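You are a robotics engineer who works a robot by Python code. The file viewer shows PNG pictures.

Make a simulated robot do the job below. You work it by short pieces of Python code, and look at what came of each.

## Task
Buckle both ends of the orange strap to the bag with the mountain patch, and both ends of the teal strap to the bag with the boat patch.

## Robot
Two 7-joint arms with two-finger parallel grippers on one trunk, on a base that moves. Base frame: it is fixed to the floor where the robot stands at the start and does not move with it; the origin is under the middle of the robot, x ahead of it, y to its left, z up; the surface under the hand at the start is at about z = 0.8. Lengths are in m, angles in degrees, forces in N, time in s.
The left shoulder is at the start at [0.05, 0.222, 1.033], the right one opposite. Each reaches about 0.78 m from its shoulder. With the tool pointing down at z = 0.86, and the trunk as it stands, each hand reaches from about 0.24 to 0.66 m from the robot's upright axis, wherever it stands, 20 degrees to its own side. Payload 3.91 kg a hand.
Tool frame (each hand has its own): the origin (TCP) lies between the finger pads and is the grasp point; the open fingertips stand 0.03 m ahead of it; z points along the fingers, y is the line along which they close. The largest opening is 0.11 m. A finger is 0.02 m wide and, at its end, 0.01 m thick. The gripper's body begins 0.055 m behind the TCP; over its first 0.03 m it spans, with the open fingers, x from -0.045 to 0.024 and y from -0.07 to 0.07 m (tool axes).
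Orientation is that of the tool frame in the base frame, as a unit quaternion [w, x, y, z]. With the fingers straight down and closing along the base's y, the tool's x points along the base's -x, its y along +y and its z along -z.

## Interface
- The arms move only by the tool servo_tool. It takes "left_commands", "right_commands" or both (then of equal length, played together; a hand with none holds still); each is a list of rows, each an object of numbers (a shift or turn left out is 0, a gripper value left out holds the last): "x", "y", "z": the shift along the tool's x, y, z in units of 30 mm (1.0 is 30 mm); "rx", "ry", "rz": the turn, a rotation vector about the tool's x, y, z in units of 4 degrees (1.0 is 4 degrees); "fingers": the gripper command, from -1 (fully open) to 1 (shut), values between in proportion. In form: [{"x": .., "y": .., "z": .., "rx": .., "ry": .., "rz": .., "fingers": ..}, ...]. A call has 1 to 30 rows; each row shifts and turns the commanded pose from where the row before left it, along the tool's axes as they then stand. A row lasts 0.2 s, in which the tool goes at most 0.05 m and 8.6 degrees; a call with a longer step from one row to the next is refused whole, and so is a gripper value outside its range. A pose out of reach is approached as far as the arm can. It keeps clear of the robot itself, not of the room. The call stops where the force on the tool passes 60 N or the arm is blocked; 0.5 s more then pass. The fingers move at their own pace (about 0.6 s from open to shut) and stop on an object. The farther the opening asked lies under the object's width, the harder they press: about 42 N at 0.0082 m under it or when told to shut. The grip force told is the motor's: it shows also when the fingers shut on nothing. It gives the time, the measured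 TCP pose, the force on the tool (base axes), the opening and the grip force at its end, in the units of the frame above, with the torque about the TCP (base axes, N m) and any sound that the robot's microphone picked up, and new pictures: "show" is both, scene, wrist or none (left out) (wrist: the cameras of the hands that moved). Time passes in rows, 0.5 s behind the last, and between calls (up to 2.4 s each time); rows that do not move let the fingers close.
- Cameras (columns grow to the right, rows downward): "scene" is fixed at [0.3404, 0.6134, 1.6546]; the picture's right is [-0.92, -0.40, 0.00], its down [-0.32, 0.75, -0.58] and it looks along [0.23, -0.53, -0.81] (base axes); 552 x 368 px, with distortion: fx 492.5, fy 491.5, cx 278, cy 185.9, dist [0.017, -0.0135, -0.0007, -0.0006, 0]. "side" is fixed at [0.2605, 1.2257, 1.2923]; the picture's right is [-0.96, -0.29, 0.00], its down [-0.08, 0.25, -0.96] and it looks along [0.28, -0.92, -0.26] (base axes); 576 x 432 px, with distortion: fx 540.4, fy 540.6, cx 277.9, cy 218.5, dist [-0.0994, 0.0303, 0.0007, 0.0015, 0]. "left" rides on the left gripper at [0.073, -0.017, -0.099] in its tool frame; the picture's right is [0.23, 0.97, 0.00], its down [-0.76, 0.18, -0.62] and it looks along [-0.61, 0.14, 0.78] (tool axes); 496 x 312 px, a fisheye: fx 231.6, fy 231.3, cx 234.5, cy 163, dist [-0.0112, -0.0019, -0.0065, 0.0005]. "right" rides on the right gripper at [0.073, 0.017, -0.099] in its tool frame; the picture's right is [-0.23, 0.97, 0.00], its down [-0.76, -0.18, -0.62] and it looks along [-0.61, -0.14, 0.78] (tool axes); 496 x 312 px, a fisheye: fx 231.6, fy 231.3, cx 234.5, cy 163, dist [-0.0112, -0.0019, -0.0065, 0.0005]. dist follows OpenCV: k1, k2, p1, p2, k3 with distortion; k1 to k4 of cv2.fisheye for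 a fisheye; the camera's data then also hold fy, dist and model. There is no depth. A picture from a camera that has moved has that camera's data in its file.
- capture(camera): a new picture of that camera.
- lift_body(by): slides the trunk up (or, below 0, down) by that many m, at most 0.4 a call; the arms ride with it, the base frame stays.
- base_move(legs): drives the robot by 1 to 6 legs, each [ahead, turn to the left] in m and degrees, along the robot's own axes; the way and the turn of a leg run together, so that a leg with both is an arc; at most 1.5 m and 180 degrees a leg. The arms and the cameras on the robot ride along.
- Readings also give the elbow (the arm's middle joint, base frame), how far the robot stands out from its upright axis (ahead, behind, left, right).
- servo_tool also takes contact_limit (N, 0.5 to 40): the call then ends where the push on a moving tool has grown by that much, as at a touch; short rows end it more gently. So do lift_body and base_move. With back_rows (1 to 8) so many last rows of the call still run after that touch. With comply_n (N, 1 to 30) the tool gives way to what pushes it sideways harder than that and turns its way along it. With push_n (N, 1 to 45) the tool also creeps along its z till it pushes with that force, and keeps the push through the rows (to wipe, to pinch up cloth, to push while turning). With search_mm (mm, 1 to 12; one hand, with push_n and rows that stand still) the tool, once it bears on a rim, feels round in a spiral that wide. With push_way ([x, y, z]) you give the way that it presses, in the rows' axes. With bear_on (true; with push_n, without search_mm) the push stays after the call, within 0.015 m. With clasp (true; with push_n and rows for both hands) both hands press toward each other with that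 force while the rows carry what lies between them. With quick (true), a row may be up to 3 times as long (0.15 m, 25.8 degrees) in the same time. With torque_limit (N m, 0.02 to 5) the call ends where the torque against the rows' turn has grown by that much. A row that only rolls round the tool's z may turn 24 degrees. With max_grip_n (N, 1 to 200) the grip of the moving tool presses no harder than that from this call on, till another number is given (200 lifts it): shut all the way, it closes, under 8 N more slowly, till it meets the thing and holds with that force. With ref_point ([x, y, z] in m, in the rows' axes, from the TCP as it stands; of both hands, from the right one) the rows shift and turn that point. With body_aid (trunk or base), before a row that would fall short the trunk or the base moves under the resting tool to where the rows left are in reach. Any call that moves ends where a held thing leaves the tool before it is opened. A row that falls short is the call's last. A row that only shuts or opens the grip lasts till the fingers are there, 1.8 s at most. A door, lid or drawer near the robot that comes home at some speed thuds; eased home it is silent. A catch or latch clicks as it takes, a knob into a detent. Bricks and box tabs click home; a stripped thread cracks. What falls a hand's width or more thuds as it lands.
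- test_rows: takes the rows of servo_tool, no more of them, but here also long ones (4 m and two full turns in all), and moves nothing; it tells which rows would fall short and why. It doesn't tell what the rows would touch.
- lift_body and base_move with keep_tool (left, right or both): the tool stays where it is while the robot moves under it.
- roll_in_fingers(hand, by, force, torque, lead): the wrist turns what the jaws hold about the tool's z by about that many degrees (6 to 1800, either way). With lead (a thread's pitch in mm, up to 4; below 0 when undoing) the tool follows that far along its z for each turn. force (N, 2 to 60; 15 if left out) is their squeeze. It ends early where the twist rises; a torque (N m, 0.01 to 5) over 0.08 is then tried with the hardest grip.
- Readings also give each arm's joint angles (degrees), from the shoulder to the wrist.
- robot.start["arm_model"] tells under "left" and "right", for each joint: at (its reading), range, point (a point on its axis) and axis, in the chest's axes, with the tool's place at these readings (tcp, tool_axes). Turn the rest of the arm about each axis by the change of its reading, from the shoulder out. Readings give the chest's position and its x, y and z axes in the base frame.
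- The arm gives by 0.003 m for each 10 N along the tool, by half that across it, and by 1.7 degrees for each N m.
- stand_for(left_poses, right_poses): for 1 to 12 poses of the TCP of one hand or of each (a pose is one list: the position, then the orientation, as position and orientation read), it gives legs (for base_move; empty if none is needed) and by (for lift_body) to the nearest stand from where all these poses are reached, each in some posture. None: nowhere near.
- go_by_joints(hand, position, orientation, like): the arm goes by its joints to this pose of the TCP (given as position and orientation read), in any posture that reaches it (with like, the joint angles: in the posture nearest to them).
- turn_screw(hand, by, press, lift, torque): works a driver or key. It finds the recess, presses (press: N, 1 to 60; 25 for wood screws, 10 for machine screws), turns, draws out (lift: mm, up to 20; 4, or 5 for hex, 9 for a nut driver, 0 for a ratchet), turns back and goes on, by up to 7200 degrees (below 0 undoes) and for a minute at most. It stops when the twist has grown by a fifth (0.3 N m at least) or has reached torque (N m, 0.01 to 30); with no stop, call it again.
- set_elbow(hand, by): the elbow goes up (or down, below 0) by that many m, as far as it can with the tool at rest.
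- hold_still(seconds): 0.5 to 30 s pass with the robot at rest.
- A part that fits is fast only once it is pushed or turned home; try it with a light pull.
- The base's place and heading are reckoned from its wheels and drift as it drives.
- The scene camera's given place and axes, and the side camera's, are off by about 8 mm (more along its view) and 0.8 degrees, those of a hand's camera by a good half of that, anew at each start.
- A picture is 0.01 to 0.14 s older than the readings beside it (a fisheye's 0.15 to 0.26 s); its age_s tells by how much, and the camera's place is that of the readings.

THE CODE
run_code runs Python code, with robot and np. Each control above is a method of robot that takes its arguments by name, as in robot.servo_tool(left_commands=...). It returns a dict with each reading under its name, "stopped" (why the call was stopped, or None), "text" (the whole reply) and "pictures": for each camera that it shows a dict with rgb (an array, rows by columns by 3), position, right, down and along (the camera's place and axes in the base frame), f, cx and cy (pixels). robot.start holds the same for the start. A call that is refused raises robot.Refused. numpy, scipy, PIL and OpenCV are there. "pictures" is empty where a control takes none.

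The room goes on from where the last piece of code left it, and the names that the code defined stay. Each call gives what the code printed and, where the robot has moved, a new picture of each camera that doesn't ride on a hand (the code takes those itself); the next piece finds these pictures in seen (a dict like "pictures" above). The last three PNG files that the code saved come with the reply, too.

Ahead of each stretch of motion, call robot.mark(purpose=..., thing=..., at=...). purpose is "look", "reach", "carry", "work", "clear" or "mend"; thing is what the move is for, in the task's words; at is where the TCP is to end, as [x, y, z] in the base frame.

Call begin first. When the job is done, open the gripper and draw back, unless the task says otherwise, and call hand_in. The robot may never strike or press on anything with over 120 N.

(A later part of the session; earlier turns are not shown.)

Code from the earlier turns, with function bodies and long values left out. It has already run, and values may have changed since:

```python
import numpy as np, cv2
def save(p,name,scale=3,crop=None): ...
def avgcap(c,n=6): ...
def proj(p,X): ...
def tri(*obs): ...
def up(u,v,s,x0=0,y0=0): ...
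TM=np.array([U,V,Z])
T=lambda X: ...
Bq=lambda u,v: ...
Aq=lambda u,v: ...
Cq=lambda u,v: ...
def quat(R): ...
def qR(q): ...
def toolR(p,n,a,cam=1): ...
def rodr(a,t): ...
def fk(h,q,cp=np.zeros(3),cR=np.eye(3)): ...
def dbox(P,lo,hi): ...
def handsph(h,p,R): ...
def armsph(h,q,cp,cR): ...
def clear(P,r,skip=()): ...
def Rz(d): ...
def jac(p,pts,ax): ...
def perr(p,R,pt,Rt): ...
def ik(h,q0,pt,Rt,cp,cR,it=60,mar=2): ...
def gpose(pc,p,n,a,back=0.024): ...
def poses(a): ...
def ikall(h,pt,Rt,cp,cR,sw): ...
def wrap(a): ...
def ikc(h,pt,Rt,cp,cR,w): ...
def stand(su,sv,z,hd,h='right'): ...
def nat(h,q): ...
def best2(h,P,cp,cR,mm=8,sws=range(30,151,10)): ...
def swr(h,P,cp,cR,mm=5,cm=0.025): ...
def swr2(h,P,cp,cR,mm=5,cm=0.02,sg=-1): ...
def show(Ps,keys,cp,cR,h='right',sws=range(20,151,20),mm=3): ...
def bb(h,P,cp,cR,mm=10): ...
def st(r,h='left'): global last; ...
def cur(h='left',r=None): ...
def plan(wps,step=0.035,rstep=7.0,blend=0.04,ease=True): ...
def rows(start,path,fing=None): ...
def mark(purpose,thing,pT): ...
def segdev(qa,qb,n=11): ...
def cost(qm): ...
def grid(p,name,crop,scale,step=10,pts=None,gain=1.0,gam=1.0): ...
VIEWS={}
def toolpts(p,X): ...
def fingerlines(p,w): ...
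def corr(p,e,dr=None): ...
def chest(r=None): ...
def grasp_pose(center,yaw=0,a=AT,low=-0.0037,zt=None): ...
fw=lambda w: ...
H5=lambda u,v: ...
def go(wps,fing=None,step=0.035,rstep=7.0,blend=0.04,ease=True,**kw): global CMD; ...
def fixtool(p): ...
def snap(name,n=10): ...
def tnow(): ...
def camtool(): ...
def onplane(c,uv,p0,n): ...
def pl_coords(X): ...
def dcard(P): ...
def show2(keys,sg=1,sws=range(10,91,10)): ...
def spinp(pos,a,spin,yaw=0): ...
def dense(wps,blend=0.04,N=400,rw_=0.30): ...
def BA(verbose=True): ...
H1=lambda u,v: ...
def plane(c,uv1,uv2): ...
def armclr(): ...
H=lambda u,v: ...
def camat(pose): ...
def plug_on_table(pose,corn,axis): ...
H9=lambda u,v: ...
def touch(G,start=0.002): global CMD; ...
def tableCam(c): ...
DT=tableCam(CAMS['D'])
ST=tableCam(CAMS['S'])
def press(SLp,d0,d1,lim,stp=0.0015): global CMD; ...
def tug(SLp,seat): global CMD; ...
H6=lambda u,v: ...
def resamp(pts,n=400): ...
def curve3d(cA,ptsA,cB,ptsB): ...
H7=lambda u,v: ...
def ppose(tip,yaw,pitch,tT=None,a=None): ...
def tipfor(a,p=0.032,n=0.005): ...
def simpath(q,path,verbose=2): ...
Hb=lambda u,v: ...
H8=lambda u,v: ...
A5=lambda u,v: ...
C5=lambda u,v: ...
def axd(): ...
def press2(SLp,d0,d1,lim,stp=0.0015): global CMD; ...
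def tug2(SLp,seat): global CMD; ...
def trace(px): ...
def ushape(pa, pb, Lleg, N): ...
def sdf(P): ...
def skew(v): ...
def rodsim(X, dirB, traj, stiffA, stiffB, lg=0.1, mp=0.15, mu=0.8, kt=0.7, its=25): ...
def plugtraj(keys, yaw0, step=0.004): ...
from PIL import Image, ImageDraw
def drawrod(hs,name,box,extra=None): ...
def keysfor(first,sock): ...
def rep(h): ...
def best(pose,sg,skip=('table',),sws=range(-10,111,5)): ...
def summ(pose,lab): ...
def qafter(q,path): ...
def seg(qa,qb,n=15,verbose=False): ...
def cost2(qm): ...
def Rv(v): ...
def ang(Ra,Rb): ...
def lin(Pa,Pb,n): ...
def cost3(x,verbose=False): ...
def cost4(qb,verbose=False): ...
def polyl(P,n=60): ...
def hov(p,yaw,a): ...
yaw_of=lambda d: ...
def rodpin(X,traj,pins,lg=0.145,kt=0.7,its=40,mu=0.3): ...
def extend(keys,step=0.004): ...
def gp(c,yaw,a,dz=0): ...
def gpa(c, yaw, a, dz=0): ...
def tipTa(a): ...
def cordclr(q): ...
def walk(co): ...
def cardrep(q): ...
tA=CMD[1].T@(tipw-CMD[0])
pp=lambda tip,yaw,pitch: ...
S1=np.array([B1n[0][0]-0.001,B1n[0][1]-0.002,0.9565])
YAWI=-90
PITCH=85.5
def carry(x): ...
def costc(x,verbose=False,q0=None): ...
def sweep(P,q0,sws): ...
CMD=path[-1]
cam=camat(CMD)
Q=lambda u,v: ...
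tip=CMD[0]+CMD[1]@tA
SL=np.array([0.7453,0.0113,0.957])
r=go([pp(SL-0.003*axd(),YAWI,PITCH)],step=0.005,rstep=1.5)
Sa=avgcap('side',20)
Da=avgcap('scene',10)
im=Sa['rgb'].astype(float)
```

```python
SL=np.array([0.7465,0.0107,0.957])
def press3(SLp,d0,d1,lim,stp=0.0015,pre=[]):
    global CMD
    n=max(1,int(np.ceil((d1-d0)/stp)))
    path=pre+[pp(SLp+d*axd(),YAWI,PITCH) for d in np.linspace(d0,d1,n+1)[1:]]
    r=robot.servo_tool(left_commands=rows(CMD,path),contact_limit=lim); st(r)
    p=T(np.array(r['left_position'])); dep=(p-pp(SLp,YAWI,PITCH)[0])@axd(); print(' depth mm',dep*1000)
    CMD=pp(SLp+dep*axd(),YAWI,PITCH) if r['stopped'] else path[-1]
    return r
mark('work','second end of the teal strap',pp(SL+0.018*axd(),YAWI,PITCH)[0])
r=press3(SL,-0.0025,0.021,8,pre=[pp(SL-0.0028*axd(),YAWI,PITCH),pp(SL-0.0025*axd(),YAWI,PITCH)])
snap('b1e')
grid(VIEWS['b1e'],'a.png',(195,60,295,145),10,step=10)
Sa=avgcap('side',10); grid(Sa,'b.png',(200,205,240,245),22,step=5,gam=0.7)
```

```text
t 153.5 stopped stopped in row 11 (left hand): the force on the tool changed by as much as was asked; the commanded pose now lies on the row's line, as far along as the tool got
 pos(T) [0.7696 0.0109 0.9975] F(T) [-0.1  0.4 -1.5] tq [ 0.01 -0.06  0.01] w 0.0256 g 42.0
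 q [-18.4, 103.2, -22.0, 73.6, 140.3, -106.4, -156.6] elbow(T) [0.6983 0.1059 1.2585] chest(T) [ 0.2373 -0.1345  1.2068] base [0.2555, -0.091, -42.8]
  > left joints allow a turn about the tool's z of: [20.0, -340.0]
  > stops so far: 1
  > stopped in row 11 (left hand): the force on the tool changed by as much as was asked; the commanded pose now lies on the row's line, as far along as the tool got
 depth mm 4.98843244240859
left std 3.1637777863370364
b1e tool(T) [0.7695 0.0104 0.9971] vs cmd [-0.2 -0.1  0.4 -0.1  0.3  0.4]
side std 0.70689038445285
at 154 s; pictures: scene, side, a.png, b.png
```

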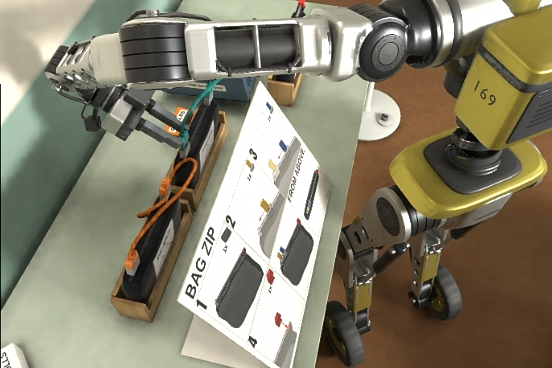

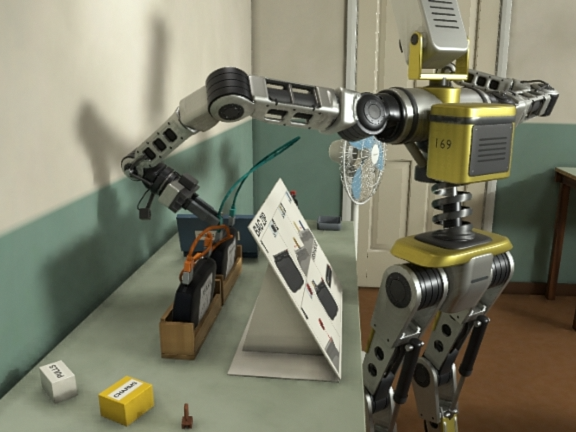

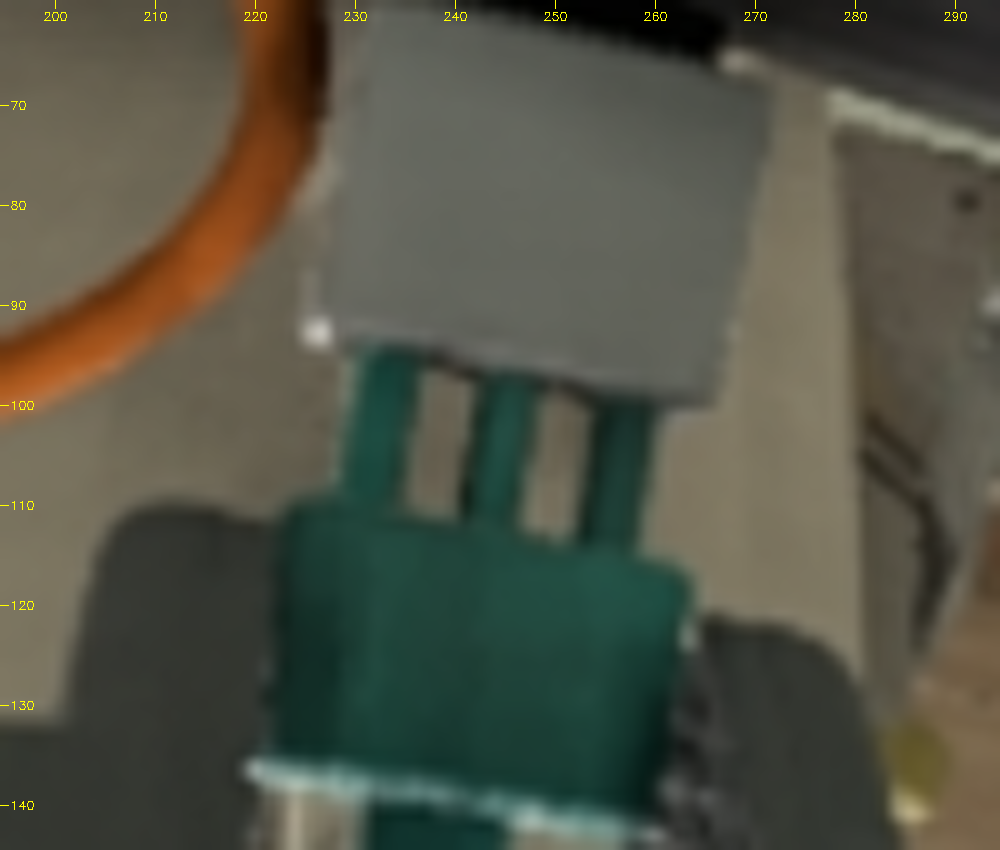

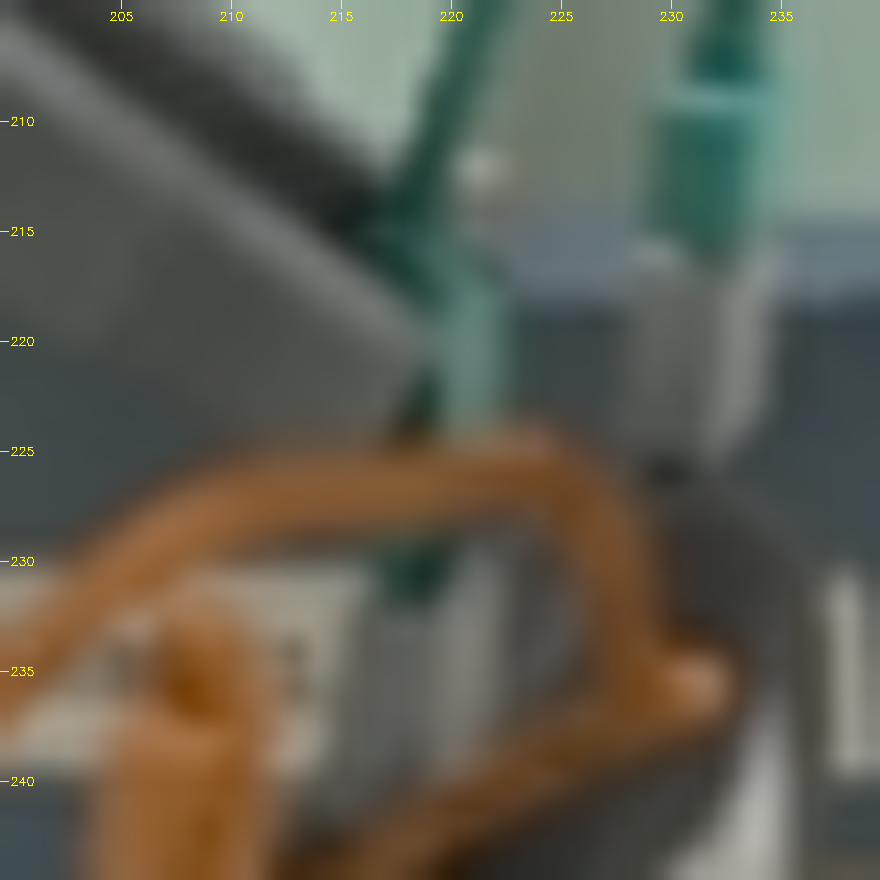

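```python
d0=(CMD[0]-pp(SL,YAWI,PITCH)[0])@axd()
path=[pp(SL+(d0+d)*axd(),YAWI,PITCH) for d in (0.0015,0.003,0.0045,0.006,0.006,0.006,0.006)]
r=robot.servo_tool(left_commands=rows(CMD,path)); st(r); CMD=path[-1]
Fv=TM@np.array(r['left_wrist_force']); tq=TM@np.array(r['left_torque']); p_=T(np.array(r['left_position']))
print('depth',(p_-pp(SL,YAWI,PITCH)[0])@axd()*1000,'cmd',(d0+0.006)*1000,'moment at mouth',tq-np.cross(SL+0.003*axd()-p_,Fv))
snap('b1f')
grid(VIEWS['b1f'],'a.png',(195,60,295,145),10,step=10)
Sa=avgcap('side',10); grid(Sa,'b.png',(200,205,240,245),22,step=5,gam=0.7)
```

```text
t 155.0 stopped None
 pos(T) [0.7708 0.0099 0.9941] F(T) [0.9 1.  6. ] tq [0.03 0.06 0.  ] w 0.0256 g 41.7
 q [-19.4, 102.0, -20.1, 73.0, 139.2, -106.9, -156.1] elbow(T) [0.699  0.1093 1.2528] chest(T) [ 0.2369 -0.1345  1.2069] base [0.2555, -0.0909, -42.8]
  > left joints allow a turn about the tool's z of: [20.0, -340.0]
  > stops so far: 1
depth 8.467637878711649 cmd 10.988432442408435 moment at mouth [-0.0132 -0.0534  0.0238]
left std 4.081524121193181
b1f tool(T) [0.769  0.0107 0.9927] vs cmd [ 0.8 -0.4 -1.2 -0.3  0.1  0.4]
side std 0.7071860604338034
at 155 s; pictures: scene, side, a.png, b.png
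```

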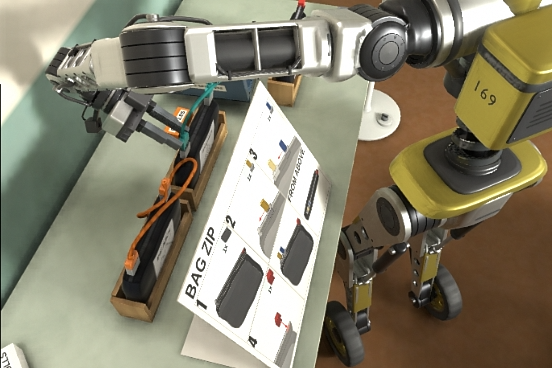

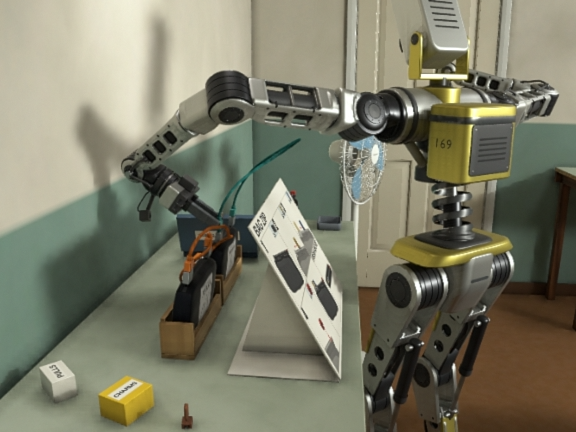

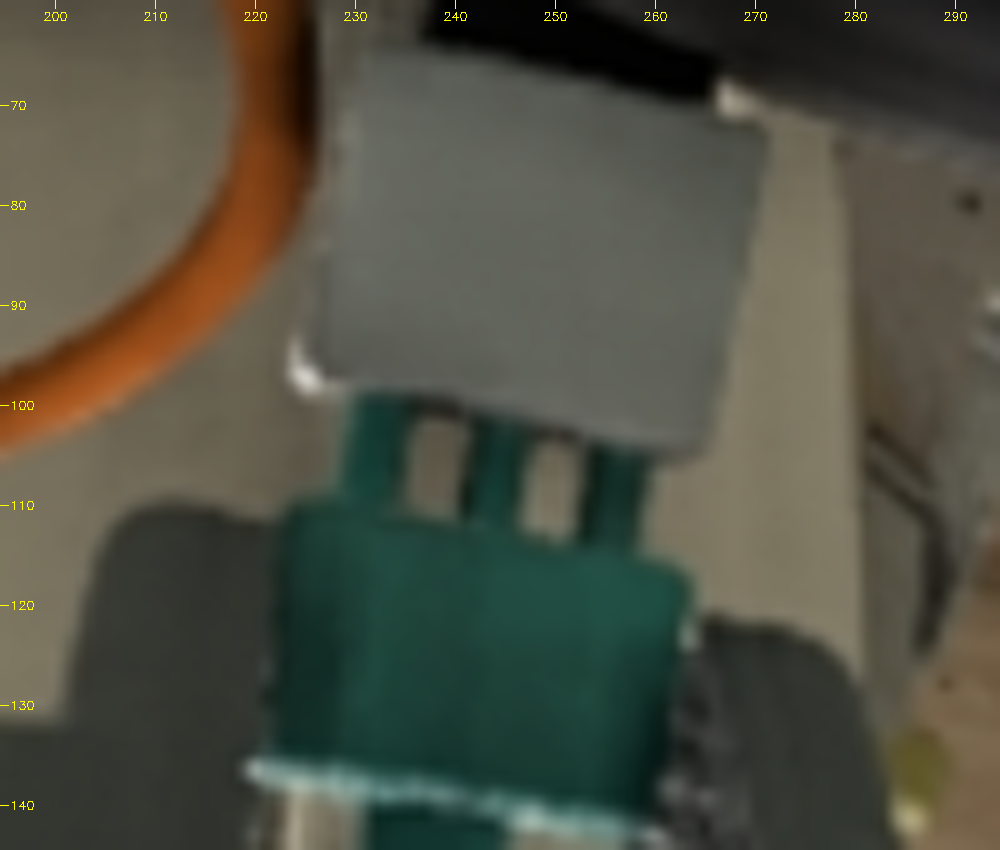

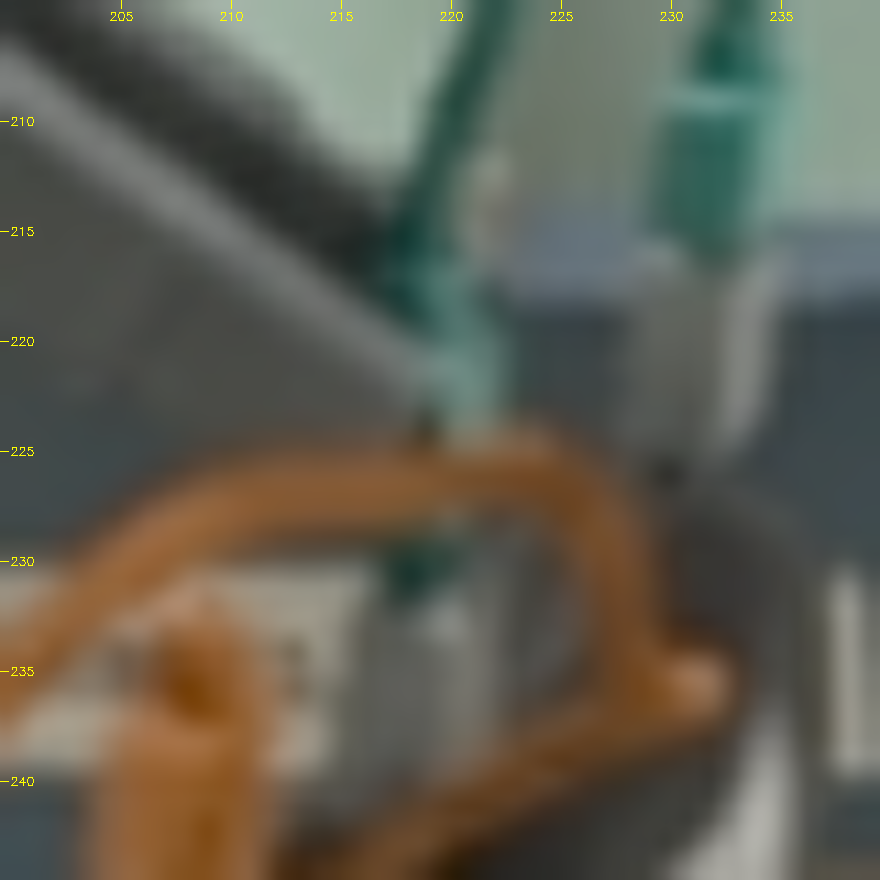

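```python
r=press3(SL,d0+0.006,0.0245,19)
snap('b1g')
grid(VIEWS['b1g'],'a.png',(195,60,295,145),10,step=10)
```

```text
t 157.3 stopped stopped in row 9 (left hand): the force on the tool changed by as much as was asked; the commanded pose now lies on the row's line, as far along as the tool got
 pos(T) [0.7726 0.0104 0.9921] F(T) [0.7 1.9 4. ] tq [ 0.04 -0.19 -0.03] w 0.0256 g 42.0
 q [-20.0, 100.5, -18.1, 72.1, 137.9, -108.0, -155.7] elbow(T) [0.7024 0.1099 1.2441] chest(T) [ 0.2369 -0.1345  1.2066] base [0.2555, -0.091, -42.8]
  > left joints allow a turn about the tool's z of: [20.0, -340.0]
  > stops so far: 1
  > stopped in row 9 (left hand): the force on the tool changed by as much as was asked; the commanded pose now lies on the row's line, as far along as the tool got
 depth mm 10.603658405337063
left std 2.7706012643773654
b1g tool(T) [0.7719 0.0096 0.9902] vs cmd [-2.2  0.7  1.6 -0.  -0.1  0.4]
at 157 s; pictures: scene, side, a.png
```

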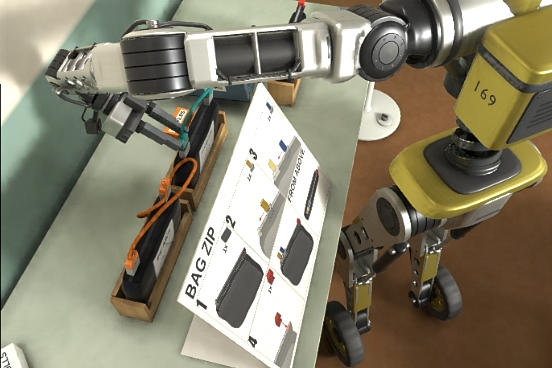

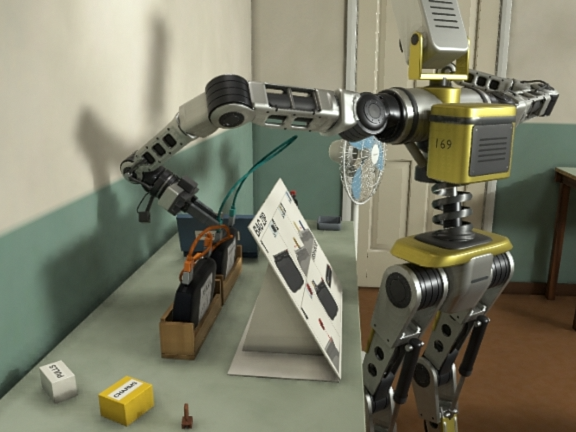

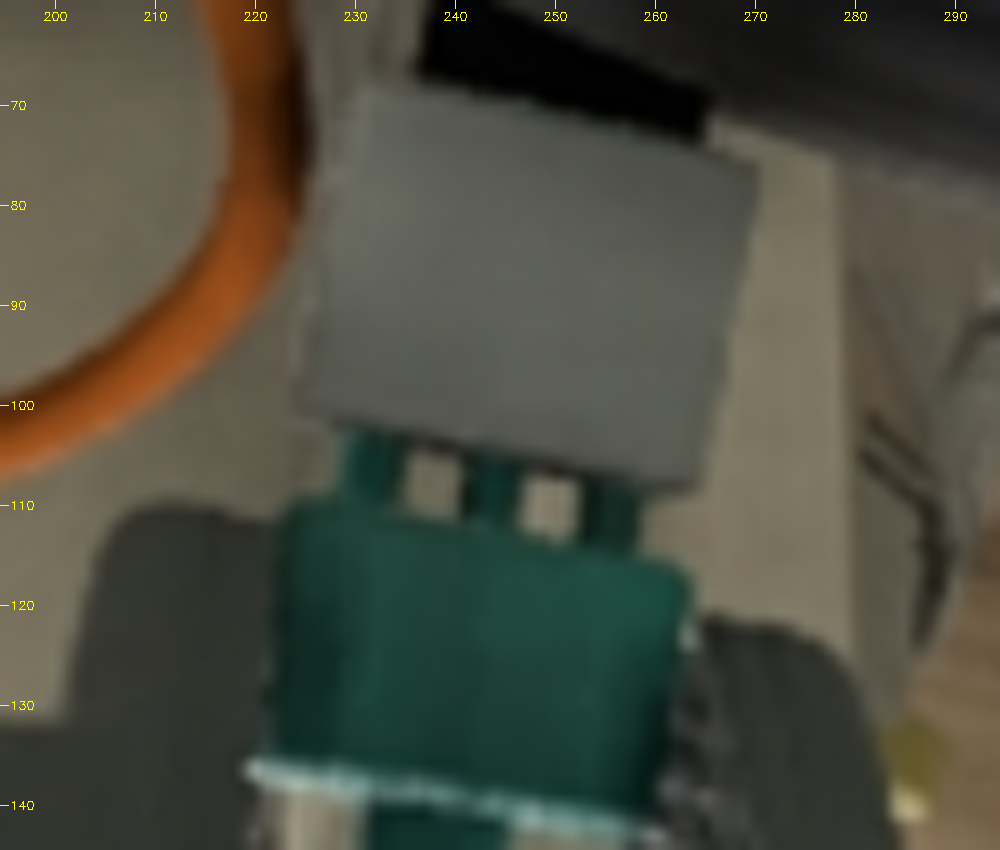

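```python
dnow=(CMD[0]-pp(SL,YAWI,PITCH)[0])@axd(); Cm=SL+(dnow-0.005)*axd()
old=CMD; path=[]
for pt_ in (84.7,83.9,83.2,83.2,83.2,83.2):
    PITCH=pt_; path.append(pp(Cm+0.005*axd(),YAWI,PITCH))
SL=Cm-(dnow-0.005)*axd(); print(SL,dnow)
r=robot.servo_tool(left_commands=rows(CMD,path)); st(r); CMD=path[-1]
def wrench(r):
    Fv=TM@np.array(r['left_wrist_force']); tq=TM@np.array(r['left_torque']); p_=T(np.array(r['left_position']))
    print('depth',(p_-pp(SL,YAWI,PITCH)[0])@axd()*1000,'F',Fv,'moment in slot',tq-np.cross(SL+0.005*axd()-p_,Fv))
wrench(r)
snap('b1h')
grid(VIEWS['b1h'],'a.png',(195,60,295,145),10,step=10)
Sa=avgcap('side',10); grid(Sa,'b.png',(200,205,240,245),22,step=5,gam=0.7)
```

```text
[0.7463 0.0107 0.957 ] 0.010603658405336941
t 158.6 stopped None
 pos(T) [0.7686 0.0099 0.9927] F(T) [1.6 0.5 3. ] tq [ 0.06 -0.07 -0.02] w 0.0256 g 41.6
 q [-15.4, 104.1, -25.8, 75.5, 140.3, -103.2, -156.6] elbow(T) [0.6971 0.1048 1.2633] chest(T) [ 0.2371 -0.1345  1.2069] base [0.2555, -0.0909, -42.8]
  > left joints allow a turn about the tool's z of: [20.0, -340.0]
  > stops so far: 1
depth 10.725862753827474 F [1.6152 0.5302 3.    ] moment in slot [ 0.0347 -0.0708 -0.0072]
left std 4.693418764861294
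b1h tool(T) [0.7685 0.0106 0.9916] vs cmd [-0.4 -0.3  1.2 -0.2  0.2  0.2]
side std 0.7065661878008271
at 159 s; pictures: scene, side, a.png, b.png
```

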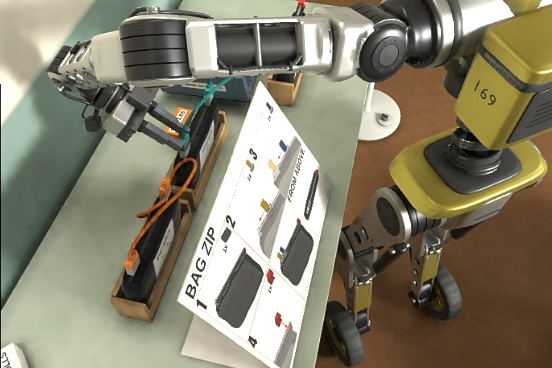

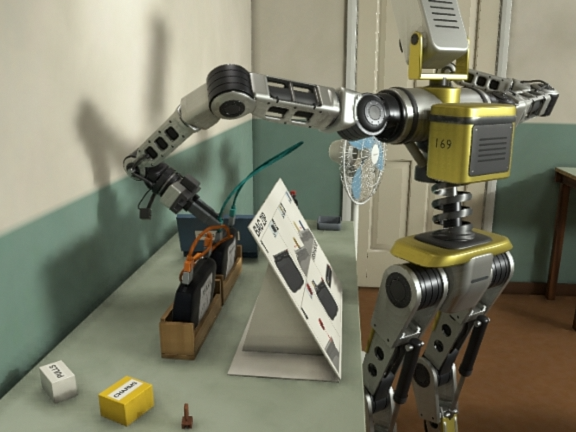

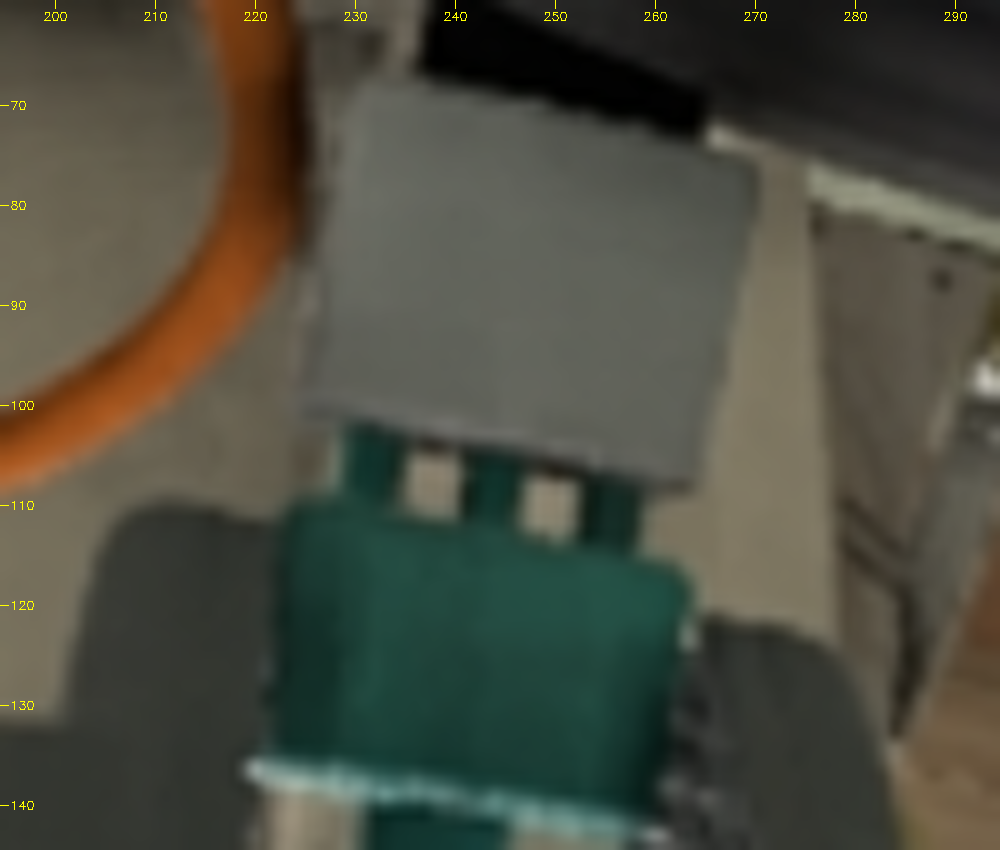

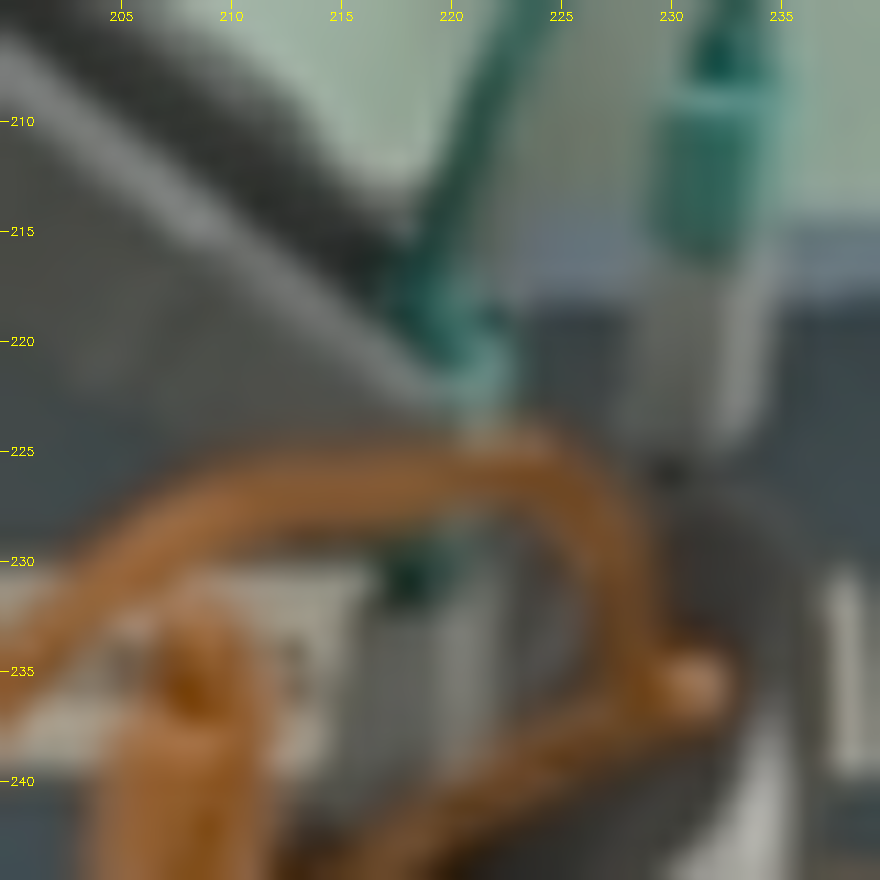

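```python
Cm=SL+(dnow-0.005)*axd(); pre=[]
for pt_ in (82.45,81.7):
    PITCH=pt_; pre.append(pp(Cm+0.005*axd(),YAWI,PITCH))
SL=Cm-(dnow-0.005)*axd()
r=press3(SL,dnow,dnow+0.0133,25,pre=pre); wrench(r)
snap('b1i')
grid(VIEWS['b1i'],'a.png',(195,60,295,145),10,step=10)
```

```text
t 161.2 stopped None
 pos(T) [0.7678 0.0108 0.9874] F(T) [ 0.6  4.  24.7] tq [ 0.03  0.34 -0.05] w 0.0256 g 42.1
 q [-15.3, 102.9, -25.1, 75.2, 138.8, -102.9, -156.6] elbow(T) [0.6985 0.1114 1.2584] chest(T) [ 0.2359 -0.1357  1.2083] base [0.2555, -0.091, -42.8]
  > left joints allow a turn about the tool's z of: [20.0, -340.0]
  > heard: snap
  > stops so far: 1
 depth mm 16.55087939555053
depth 16.55087939555053 F [ 0.5892  3.9576 24.7   ] moment in slot [-0.1098 -0.156   0.0328]
left std 3.5079280436603053
b1i tool(T) [0.7682 0.0106 0.9882] vs cmd [ 0.7 -0.3 -8.1  0.1 -0.7  0.6]
at 161 s; pictures: scene, side, a.png
```

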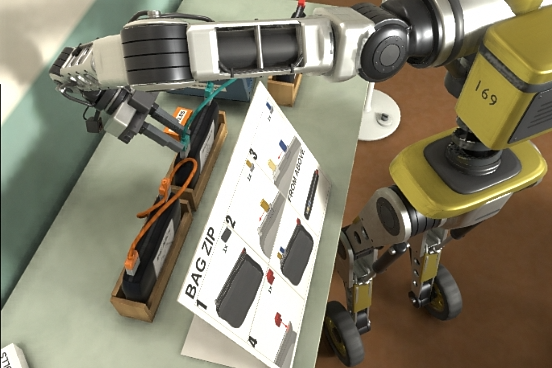

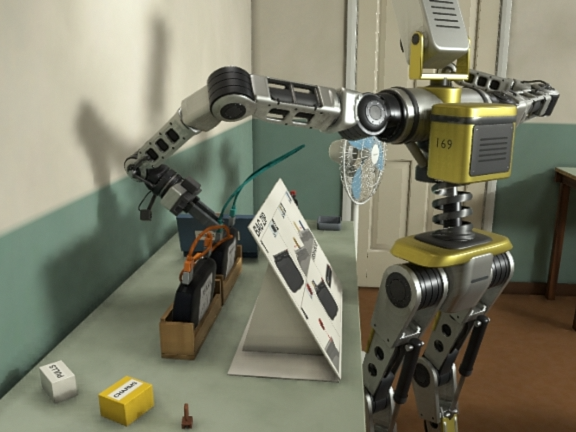

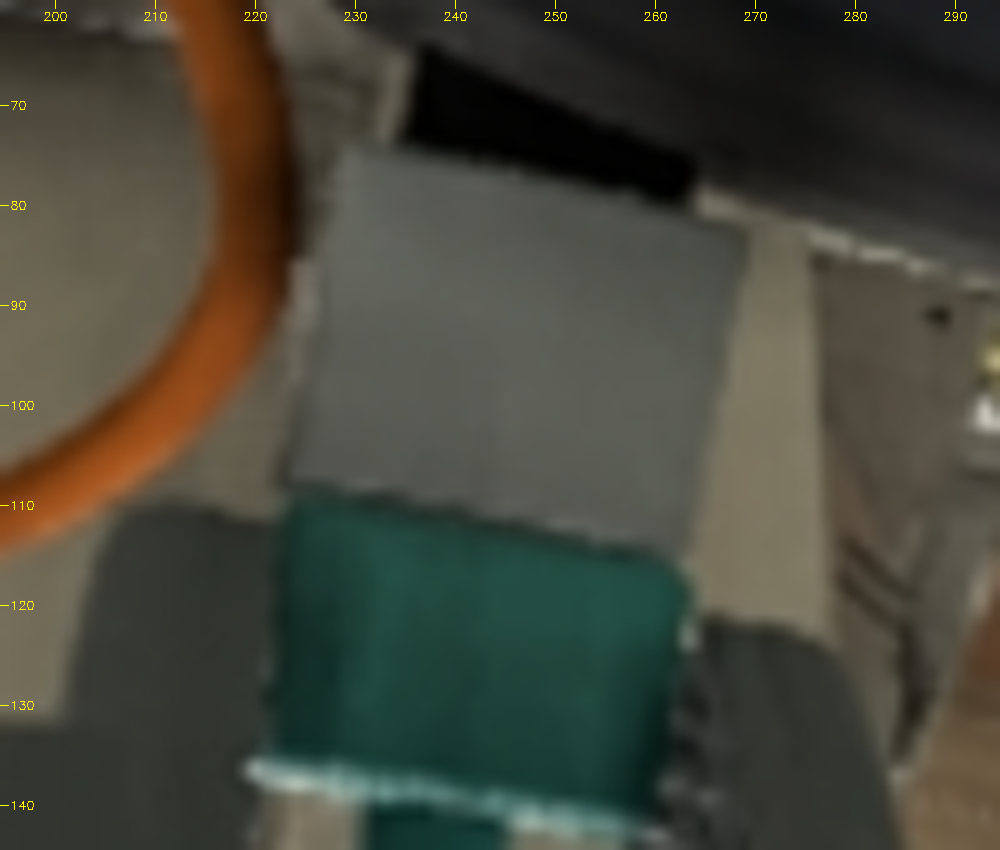

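```python
seat=0.0143
path=[pp(SL+d*axd(),YAWI,PITCH) for d in [seat+0.005,seat,seat-0.0017,seat-0.0033,seat-0.0033,seat-0.0033]]
r=robot.servo_tool(left_commands=rows(CMD,path)); st(r); CMD=path[-1]; wrench(r)
snap('b1j')
grid(VIEWS['b1j'],'a.png',(195,60,295,145),10,step=10)
save(VIEWS['b1j'],'b.png',scale=2)
```

```text
t 162.5 stopped None
 pos(T) [0.7691 0.0104 0.9887] F(T) [ 1.6 -0.2 -4. ] tq [-0.02 -0.26  0.  ] w 0.0256 g 41.7
 q [-13.0, 105.0, -28.9, 77.2, 140.5, -100.5, -156.9] elbow(T) [0.698  0.1112 1.2709] chest(T) [ 0.2382 -0.1346  1.2085] base [0.2555, -0.091, -42.8]
  > left joints allow a turn about the tool's z of: [20.0, -340.0]
  > stops so far: 1
depth 15.461103262437197 F [ 1.5934 -0.1766 -4.    ] moment in slot [-0.0075 -0.1137 -0.0035]
left std 3.5568606607331383
b1j tool(T) [0.7675 0.0092 0.9889] vs cmd [-0.5  1.1  4.  -0.1  0.4  0.2]
at 163 s; pictures: scene, side, a.png, b.png
```

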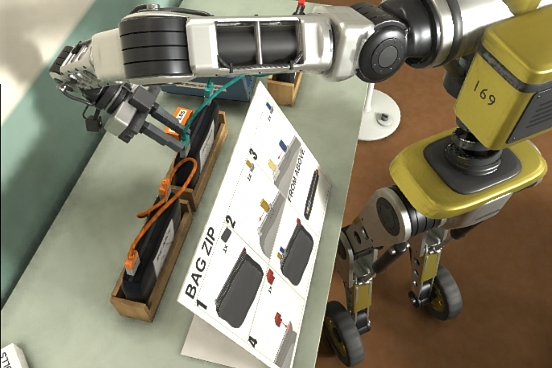

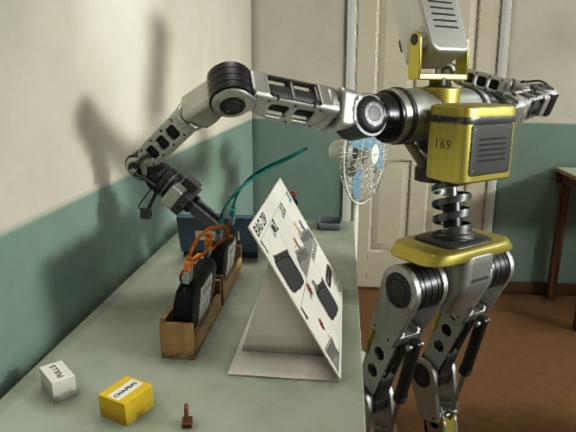

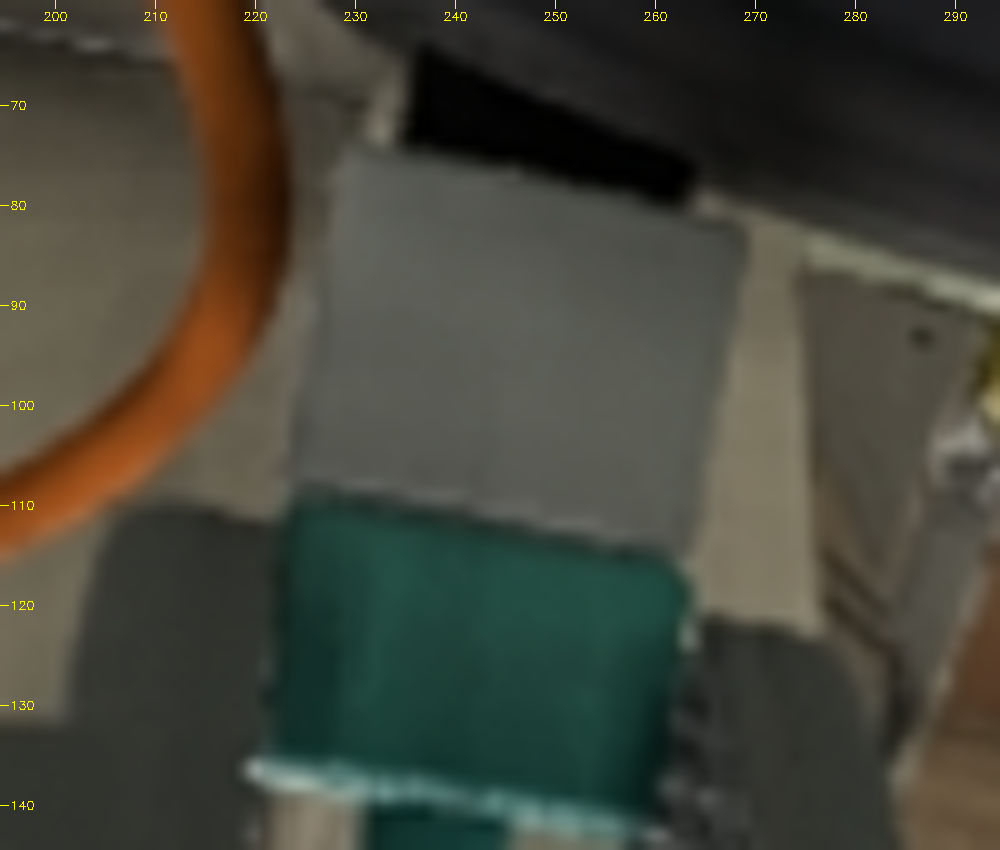

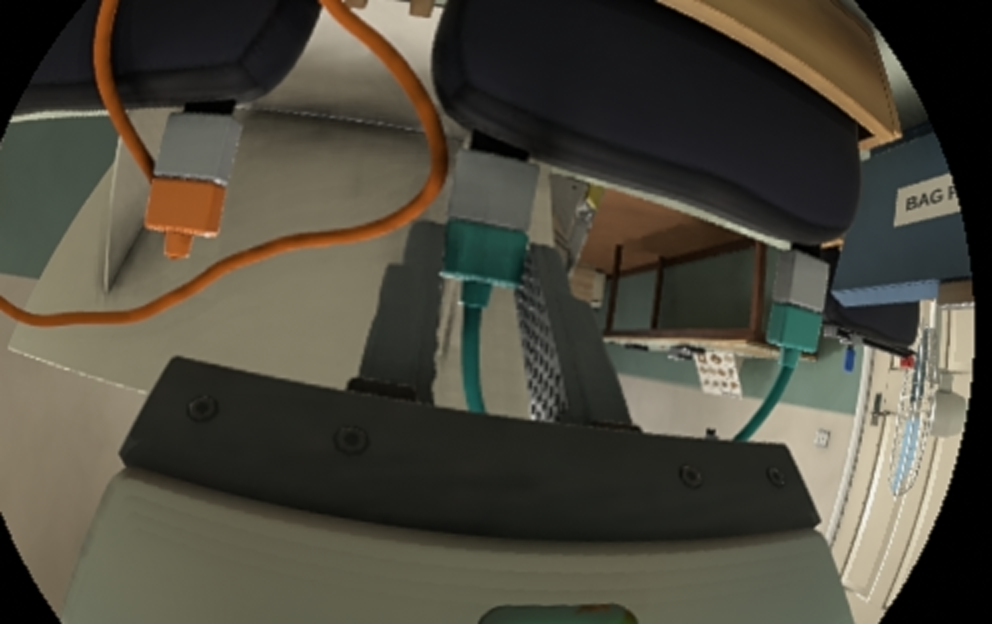

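```python
cp,cR=chest(); qnow=np.array(last['left_joint angles'])
Sa=avgcap('side',10); Da=avgcap('scene',10)
ap=tri((DT,(306,149)),(ST,(279,72))); print(ap)
Pseat=pp(SL+0.0143*axd(),YAWI,PITCH)
Ra1=(Pseat[0]-Pseat[1][:,2]*0.028+np.array([0,0,0.004]),Pseat[1])
Ra2=pp([0.79,0.015,1.015],-90,72); Ra3=pp([0.825,0.04,1.10],-86,52)
CORD=np.vstack([polyl([[0.742,0.011,0.99],[0.725,0.0,1.04],[0.67,-0.05,1.10],[0.57,-0.14,1.14]],15),polyl([[0.742,-0.134,0.99],[0.72,-0.14,1.05],[0.66,-0.16,1.10],[0.57,-0.17,1.14]],15)])
path=plan([Pseat,Ra1,Ra2,Ra3],step=0.022,rstep=5,blend=0.02); print(len(path)); out=simpath(qnow,path,1)
t_=robot.test_rows(left_commands=rows(CMD,[Pseat]+path)); print(t_['text'][:300])
```

```text
side std 0.7072183927526995
scene std 0.7245509905834944
(array([ 0.5639, -0.0219,  1.1382]), [np.float64(8.4), np.float64(8.4)])
9
0 [0.775 0.01  0.997] [ -14.  105.  -26.   75.  140. -103. -156.] err 0.0000 hand 0.058 wall arm 0.052 wall cord 0.077 elb [0.697 0.109 1.268]
1 [0.788 0.011 1.015] [ -14.  106.  -24.   73.  140. -105. -157.] err 0.0000 hand 0.047 wall arm 0.042 wall cord 0.095 elb [0.697 0.107 1.274]
2 [0.795 0.012 1.036] [ -10.  110.  -29.   74.  141. -104. -158.] err 0.0001 hand 0.048 wall arm 0.042 wall cord 0.108 elb [0.691 0.106 1.295]
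3 [0.799 0.014 1.057] [  -5.  114.  -33.   76.  142. -102. -158.] err 0.0000 hand 0.053 wall arm 0.047 wall cord 0.114 elb [0.681 0.106 1.318]
4 [0.804 0.019 1.078] [  -0.  118.  -36.   78.  143. -100. -158.] err 0.0000 hand 0.054 wall arm 0.054 wall cord 0.114 elb [0.669 0.109 1.338]
5 [0.808 0.024 1.099] [   4.  122.  -39.   80.  143.  -98. -158.] err 0.0000 hand 0.053 wall arm 0.062 wall cord 0.114 elb [0.654 0.112 1.357]
6 [0.812 0.03  1.119] [   8.  126.  -42.   82.  143.  -96. -158.] err 0.0000 hand 0.054 wall arm 0.072 wall cord 0.114 elb [0.639 0.116 1.373]
7 [0.817 0.036 1.14 ] [  11.  129.  -43.   83.  143.  -94. -158.] err 0.0000 hand 0.055 wall arm 0.082 wall cord 0.114 elb [0.624 0.119 1.387]
8 [0.819 0.039 1.15 ] [  12.  131.  -43.   83.  143.  -94. -158.] err 0.0000 hand 0.056 wall arm 0.087 wall cord 0.114 elb [0.616 0.121 1.393]
every row is in reach
at 163 s; pictures: scene, side
```

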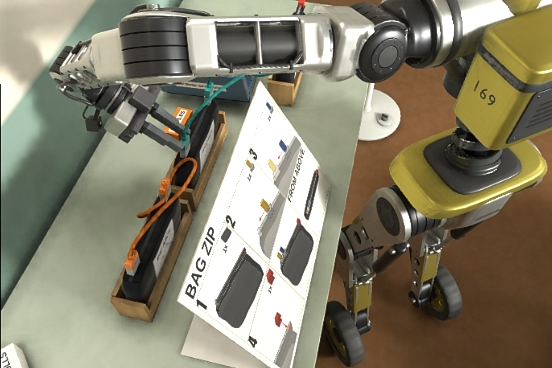

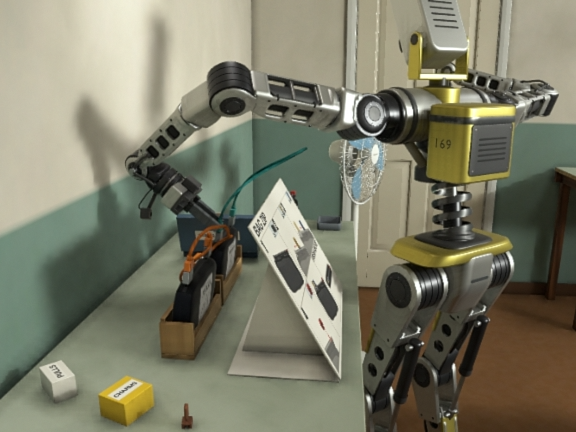

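```python
mark('clear','second end of the teal strap',Ra3[0])
full=[Pseat,Pseat,Pseat]+path
rw=rows(CMD,full); rw[1]['fingers']=fw(0.038); rw[8]['fingers']=-1.0
r=robot.servo_tool(left_commands=rw); st(r); CMD=full[-1]; armclr()
snap('end'); save(VIEWS['end'],'a.png',scale=2)
Sa=avgcap('side',10); grid(Sa,'b.png',(140,130,350,380),4,step=20)
Da=avgcap('scene',10); grid(Da,'c.png',(90,20,330,330),3,step=20)
```

```text
t 165.5 stopped None
 pos(T) [0.8186 0.0391 1.1498] F(T) [0.2 0.3 0.5] tq [ 0.02 -0.    0.02] w 0.1098 g 0.1
 q [17.6, 127.1, -41.4, 82.9, 137.3, -97.3, -154.0] elbow(T) [0.6165 0.1364 1.3748] chest(T) [ 0.2377 -0.1346  1.209 ] base [0.2555, -0.0909, -42.8]
  > left joints allow a turn about the tool's z of: [30.0, -340.0]
  > stops so far: 1
 clearance arm (np.float64(0.08715793627404671), 'wall') hand (np.float64(0.05598128880286959), 'wall')
left std 5.071539144978705
end tool(T) [0.8176 0.0399 1.1498] vs cmd [ 1.1 -0.7  0.4 -0.2 -0.   0.1]
side std 0.7071075135354127
scene std 0.7258841748817321
at 166 s; pictures: scene, side, a.png, b.png, c.png
```

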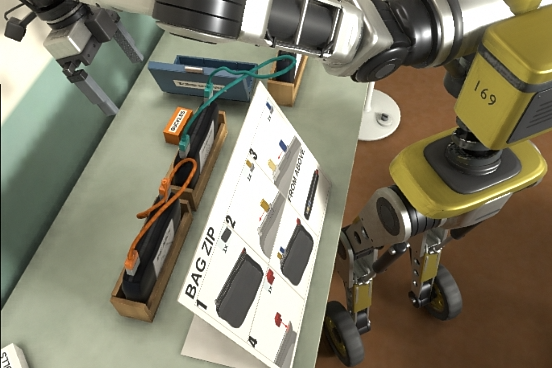

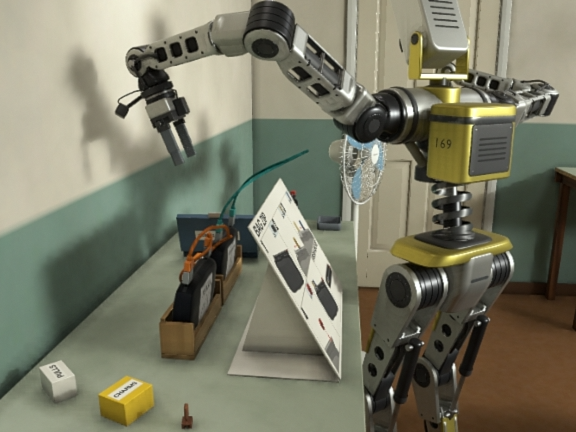

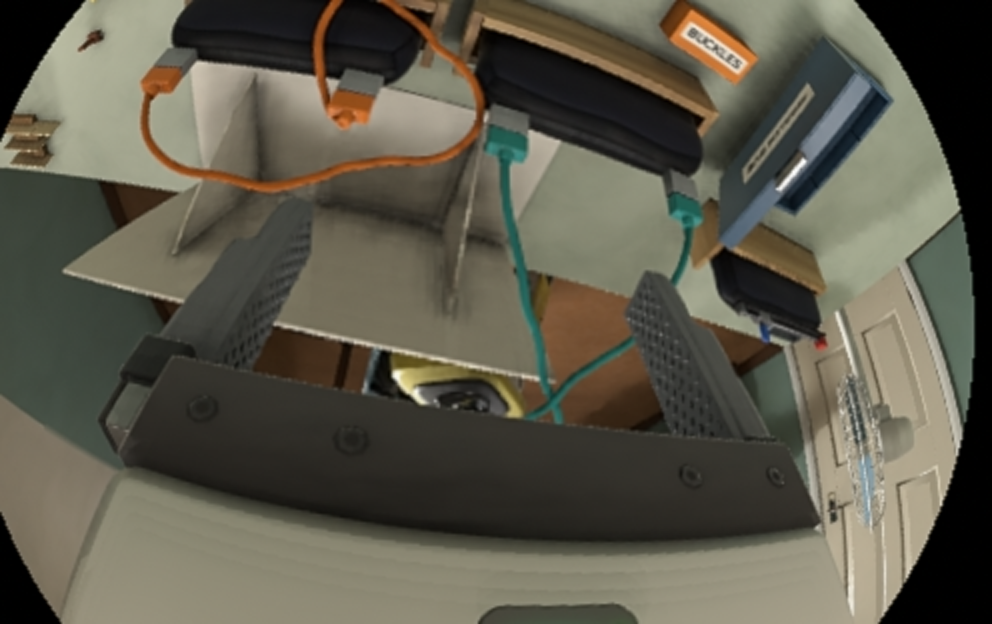

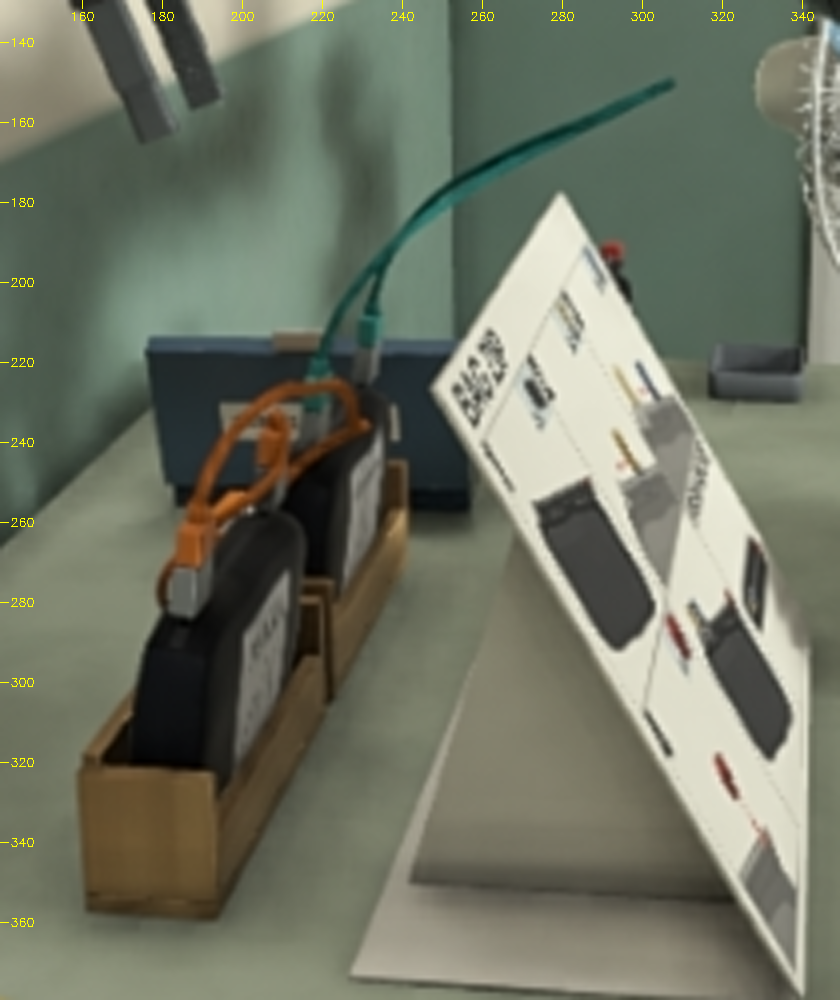

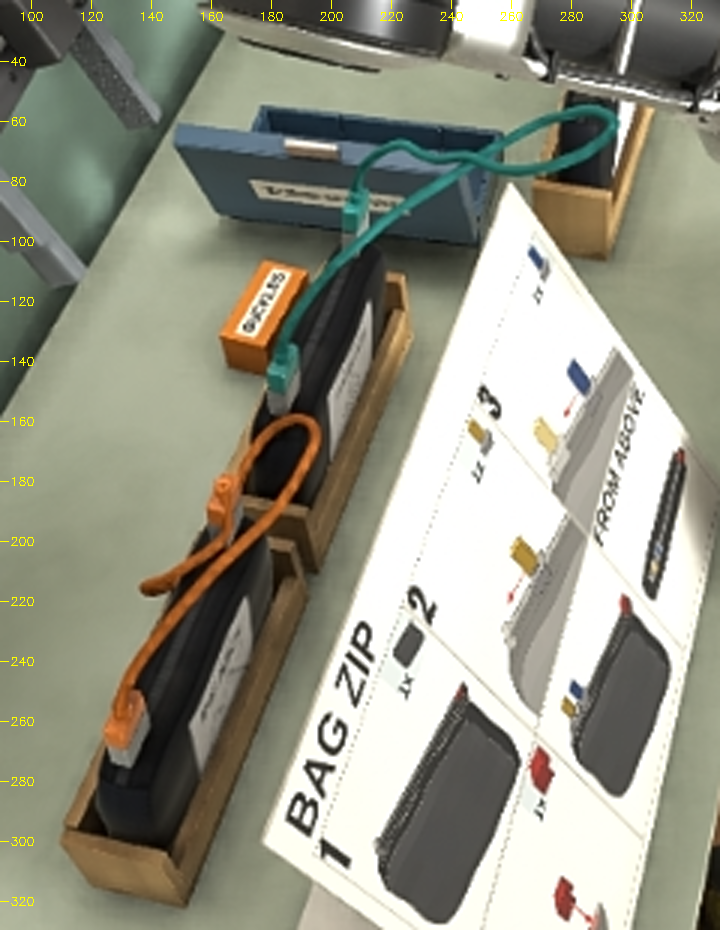

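```python
V=avgcap('left',20); grid(V,'f1.png',(55,10,375,135),4,step=20,gam=0.8)
a0=robot.start['pictures']['scene']['rgb'].astype(np.uint8); a1=np.clip(Da['rgb'],0,255).astype(np.uint8)
b0=robot.start['pictures']['side']['rgb'].astype(np.uint8); b1=np.clip(Sa['rgb'],0,255).astype(np.uint8)
Image.fromarray(np.hstack([a0[:, :400],a1[:, :400]])).resize((1600,736),Image.BICUBIC).save('f2.png')
Image.fromarray(np.hstack([b0[150:,:400],b1[150:,:400]])).resize((1600,564),Image.BICUBIC).save('f3.png')
```

```text
left std 4.173561480746396
at 166 s; pictures: f1.png, f2.png, f3.png
```

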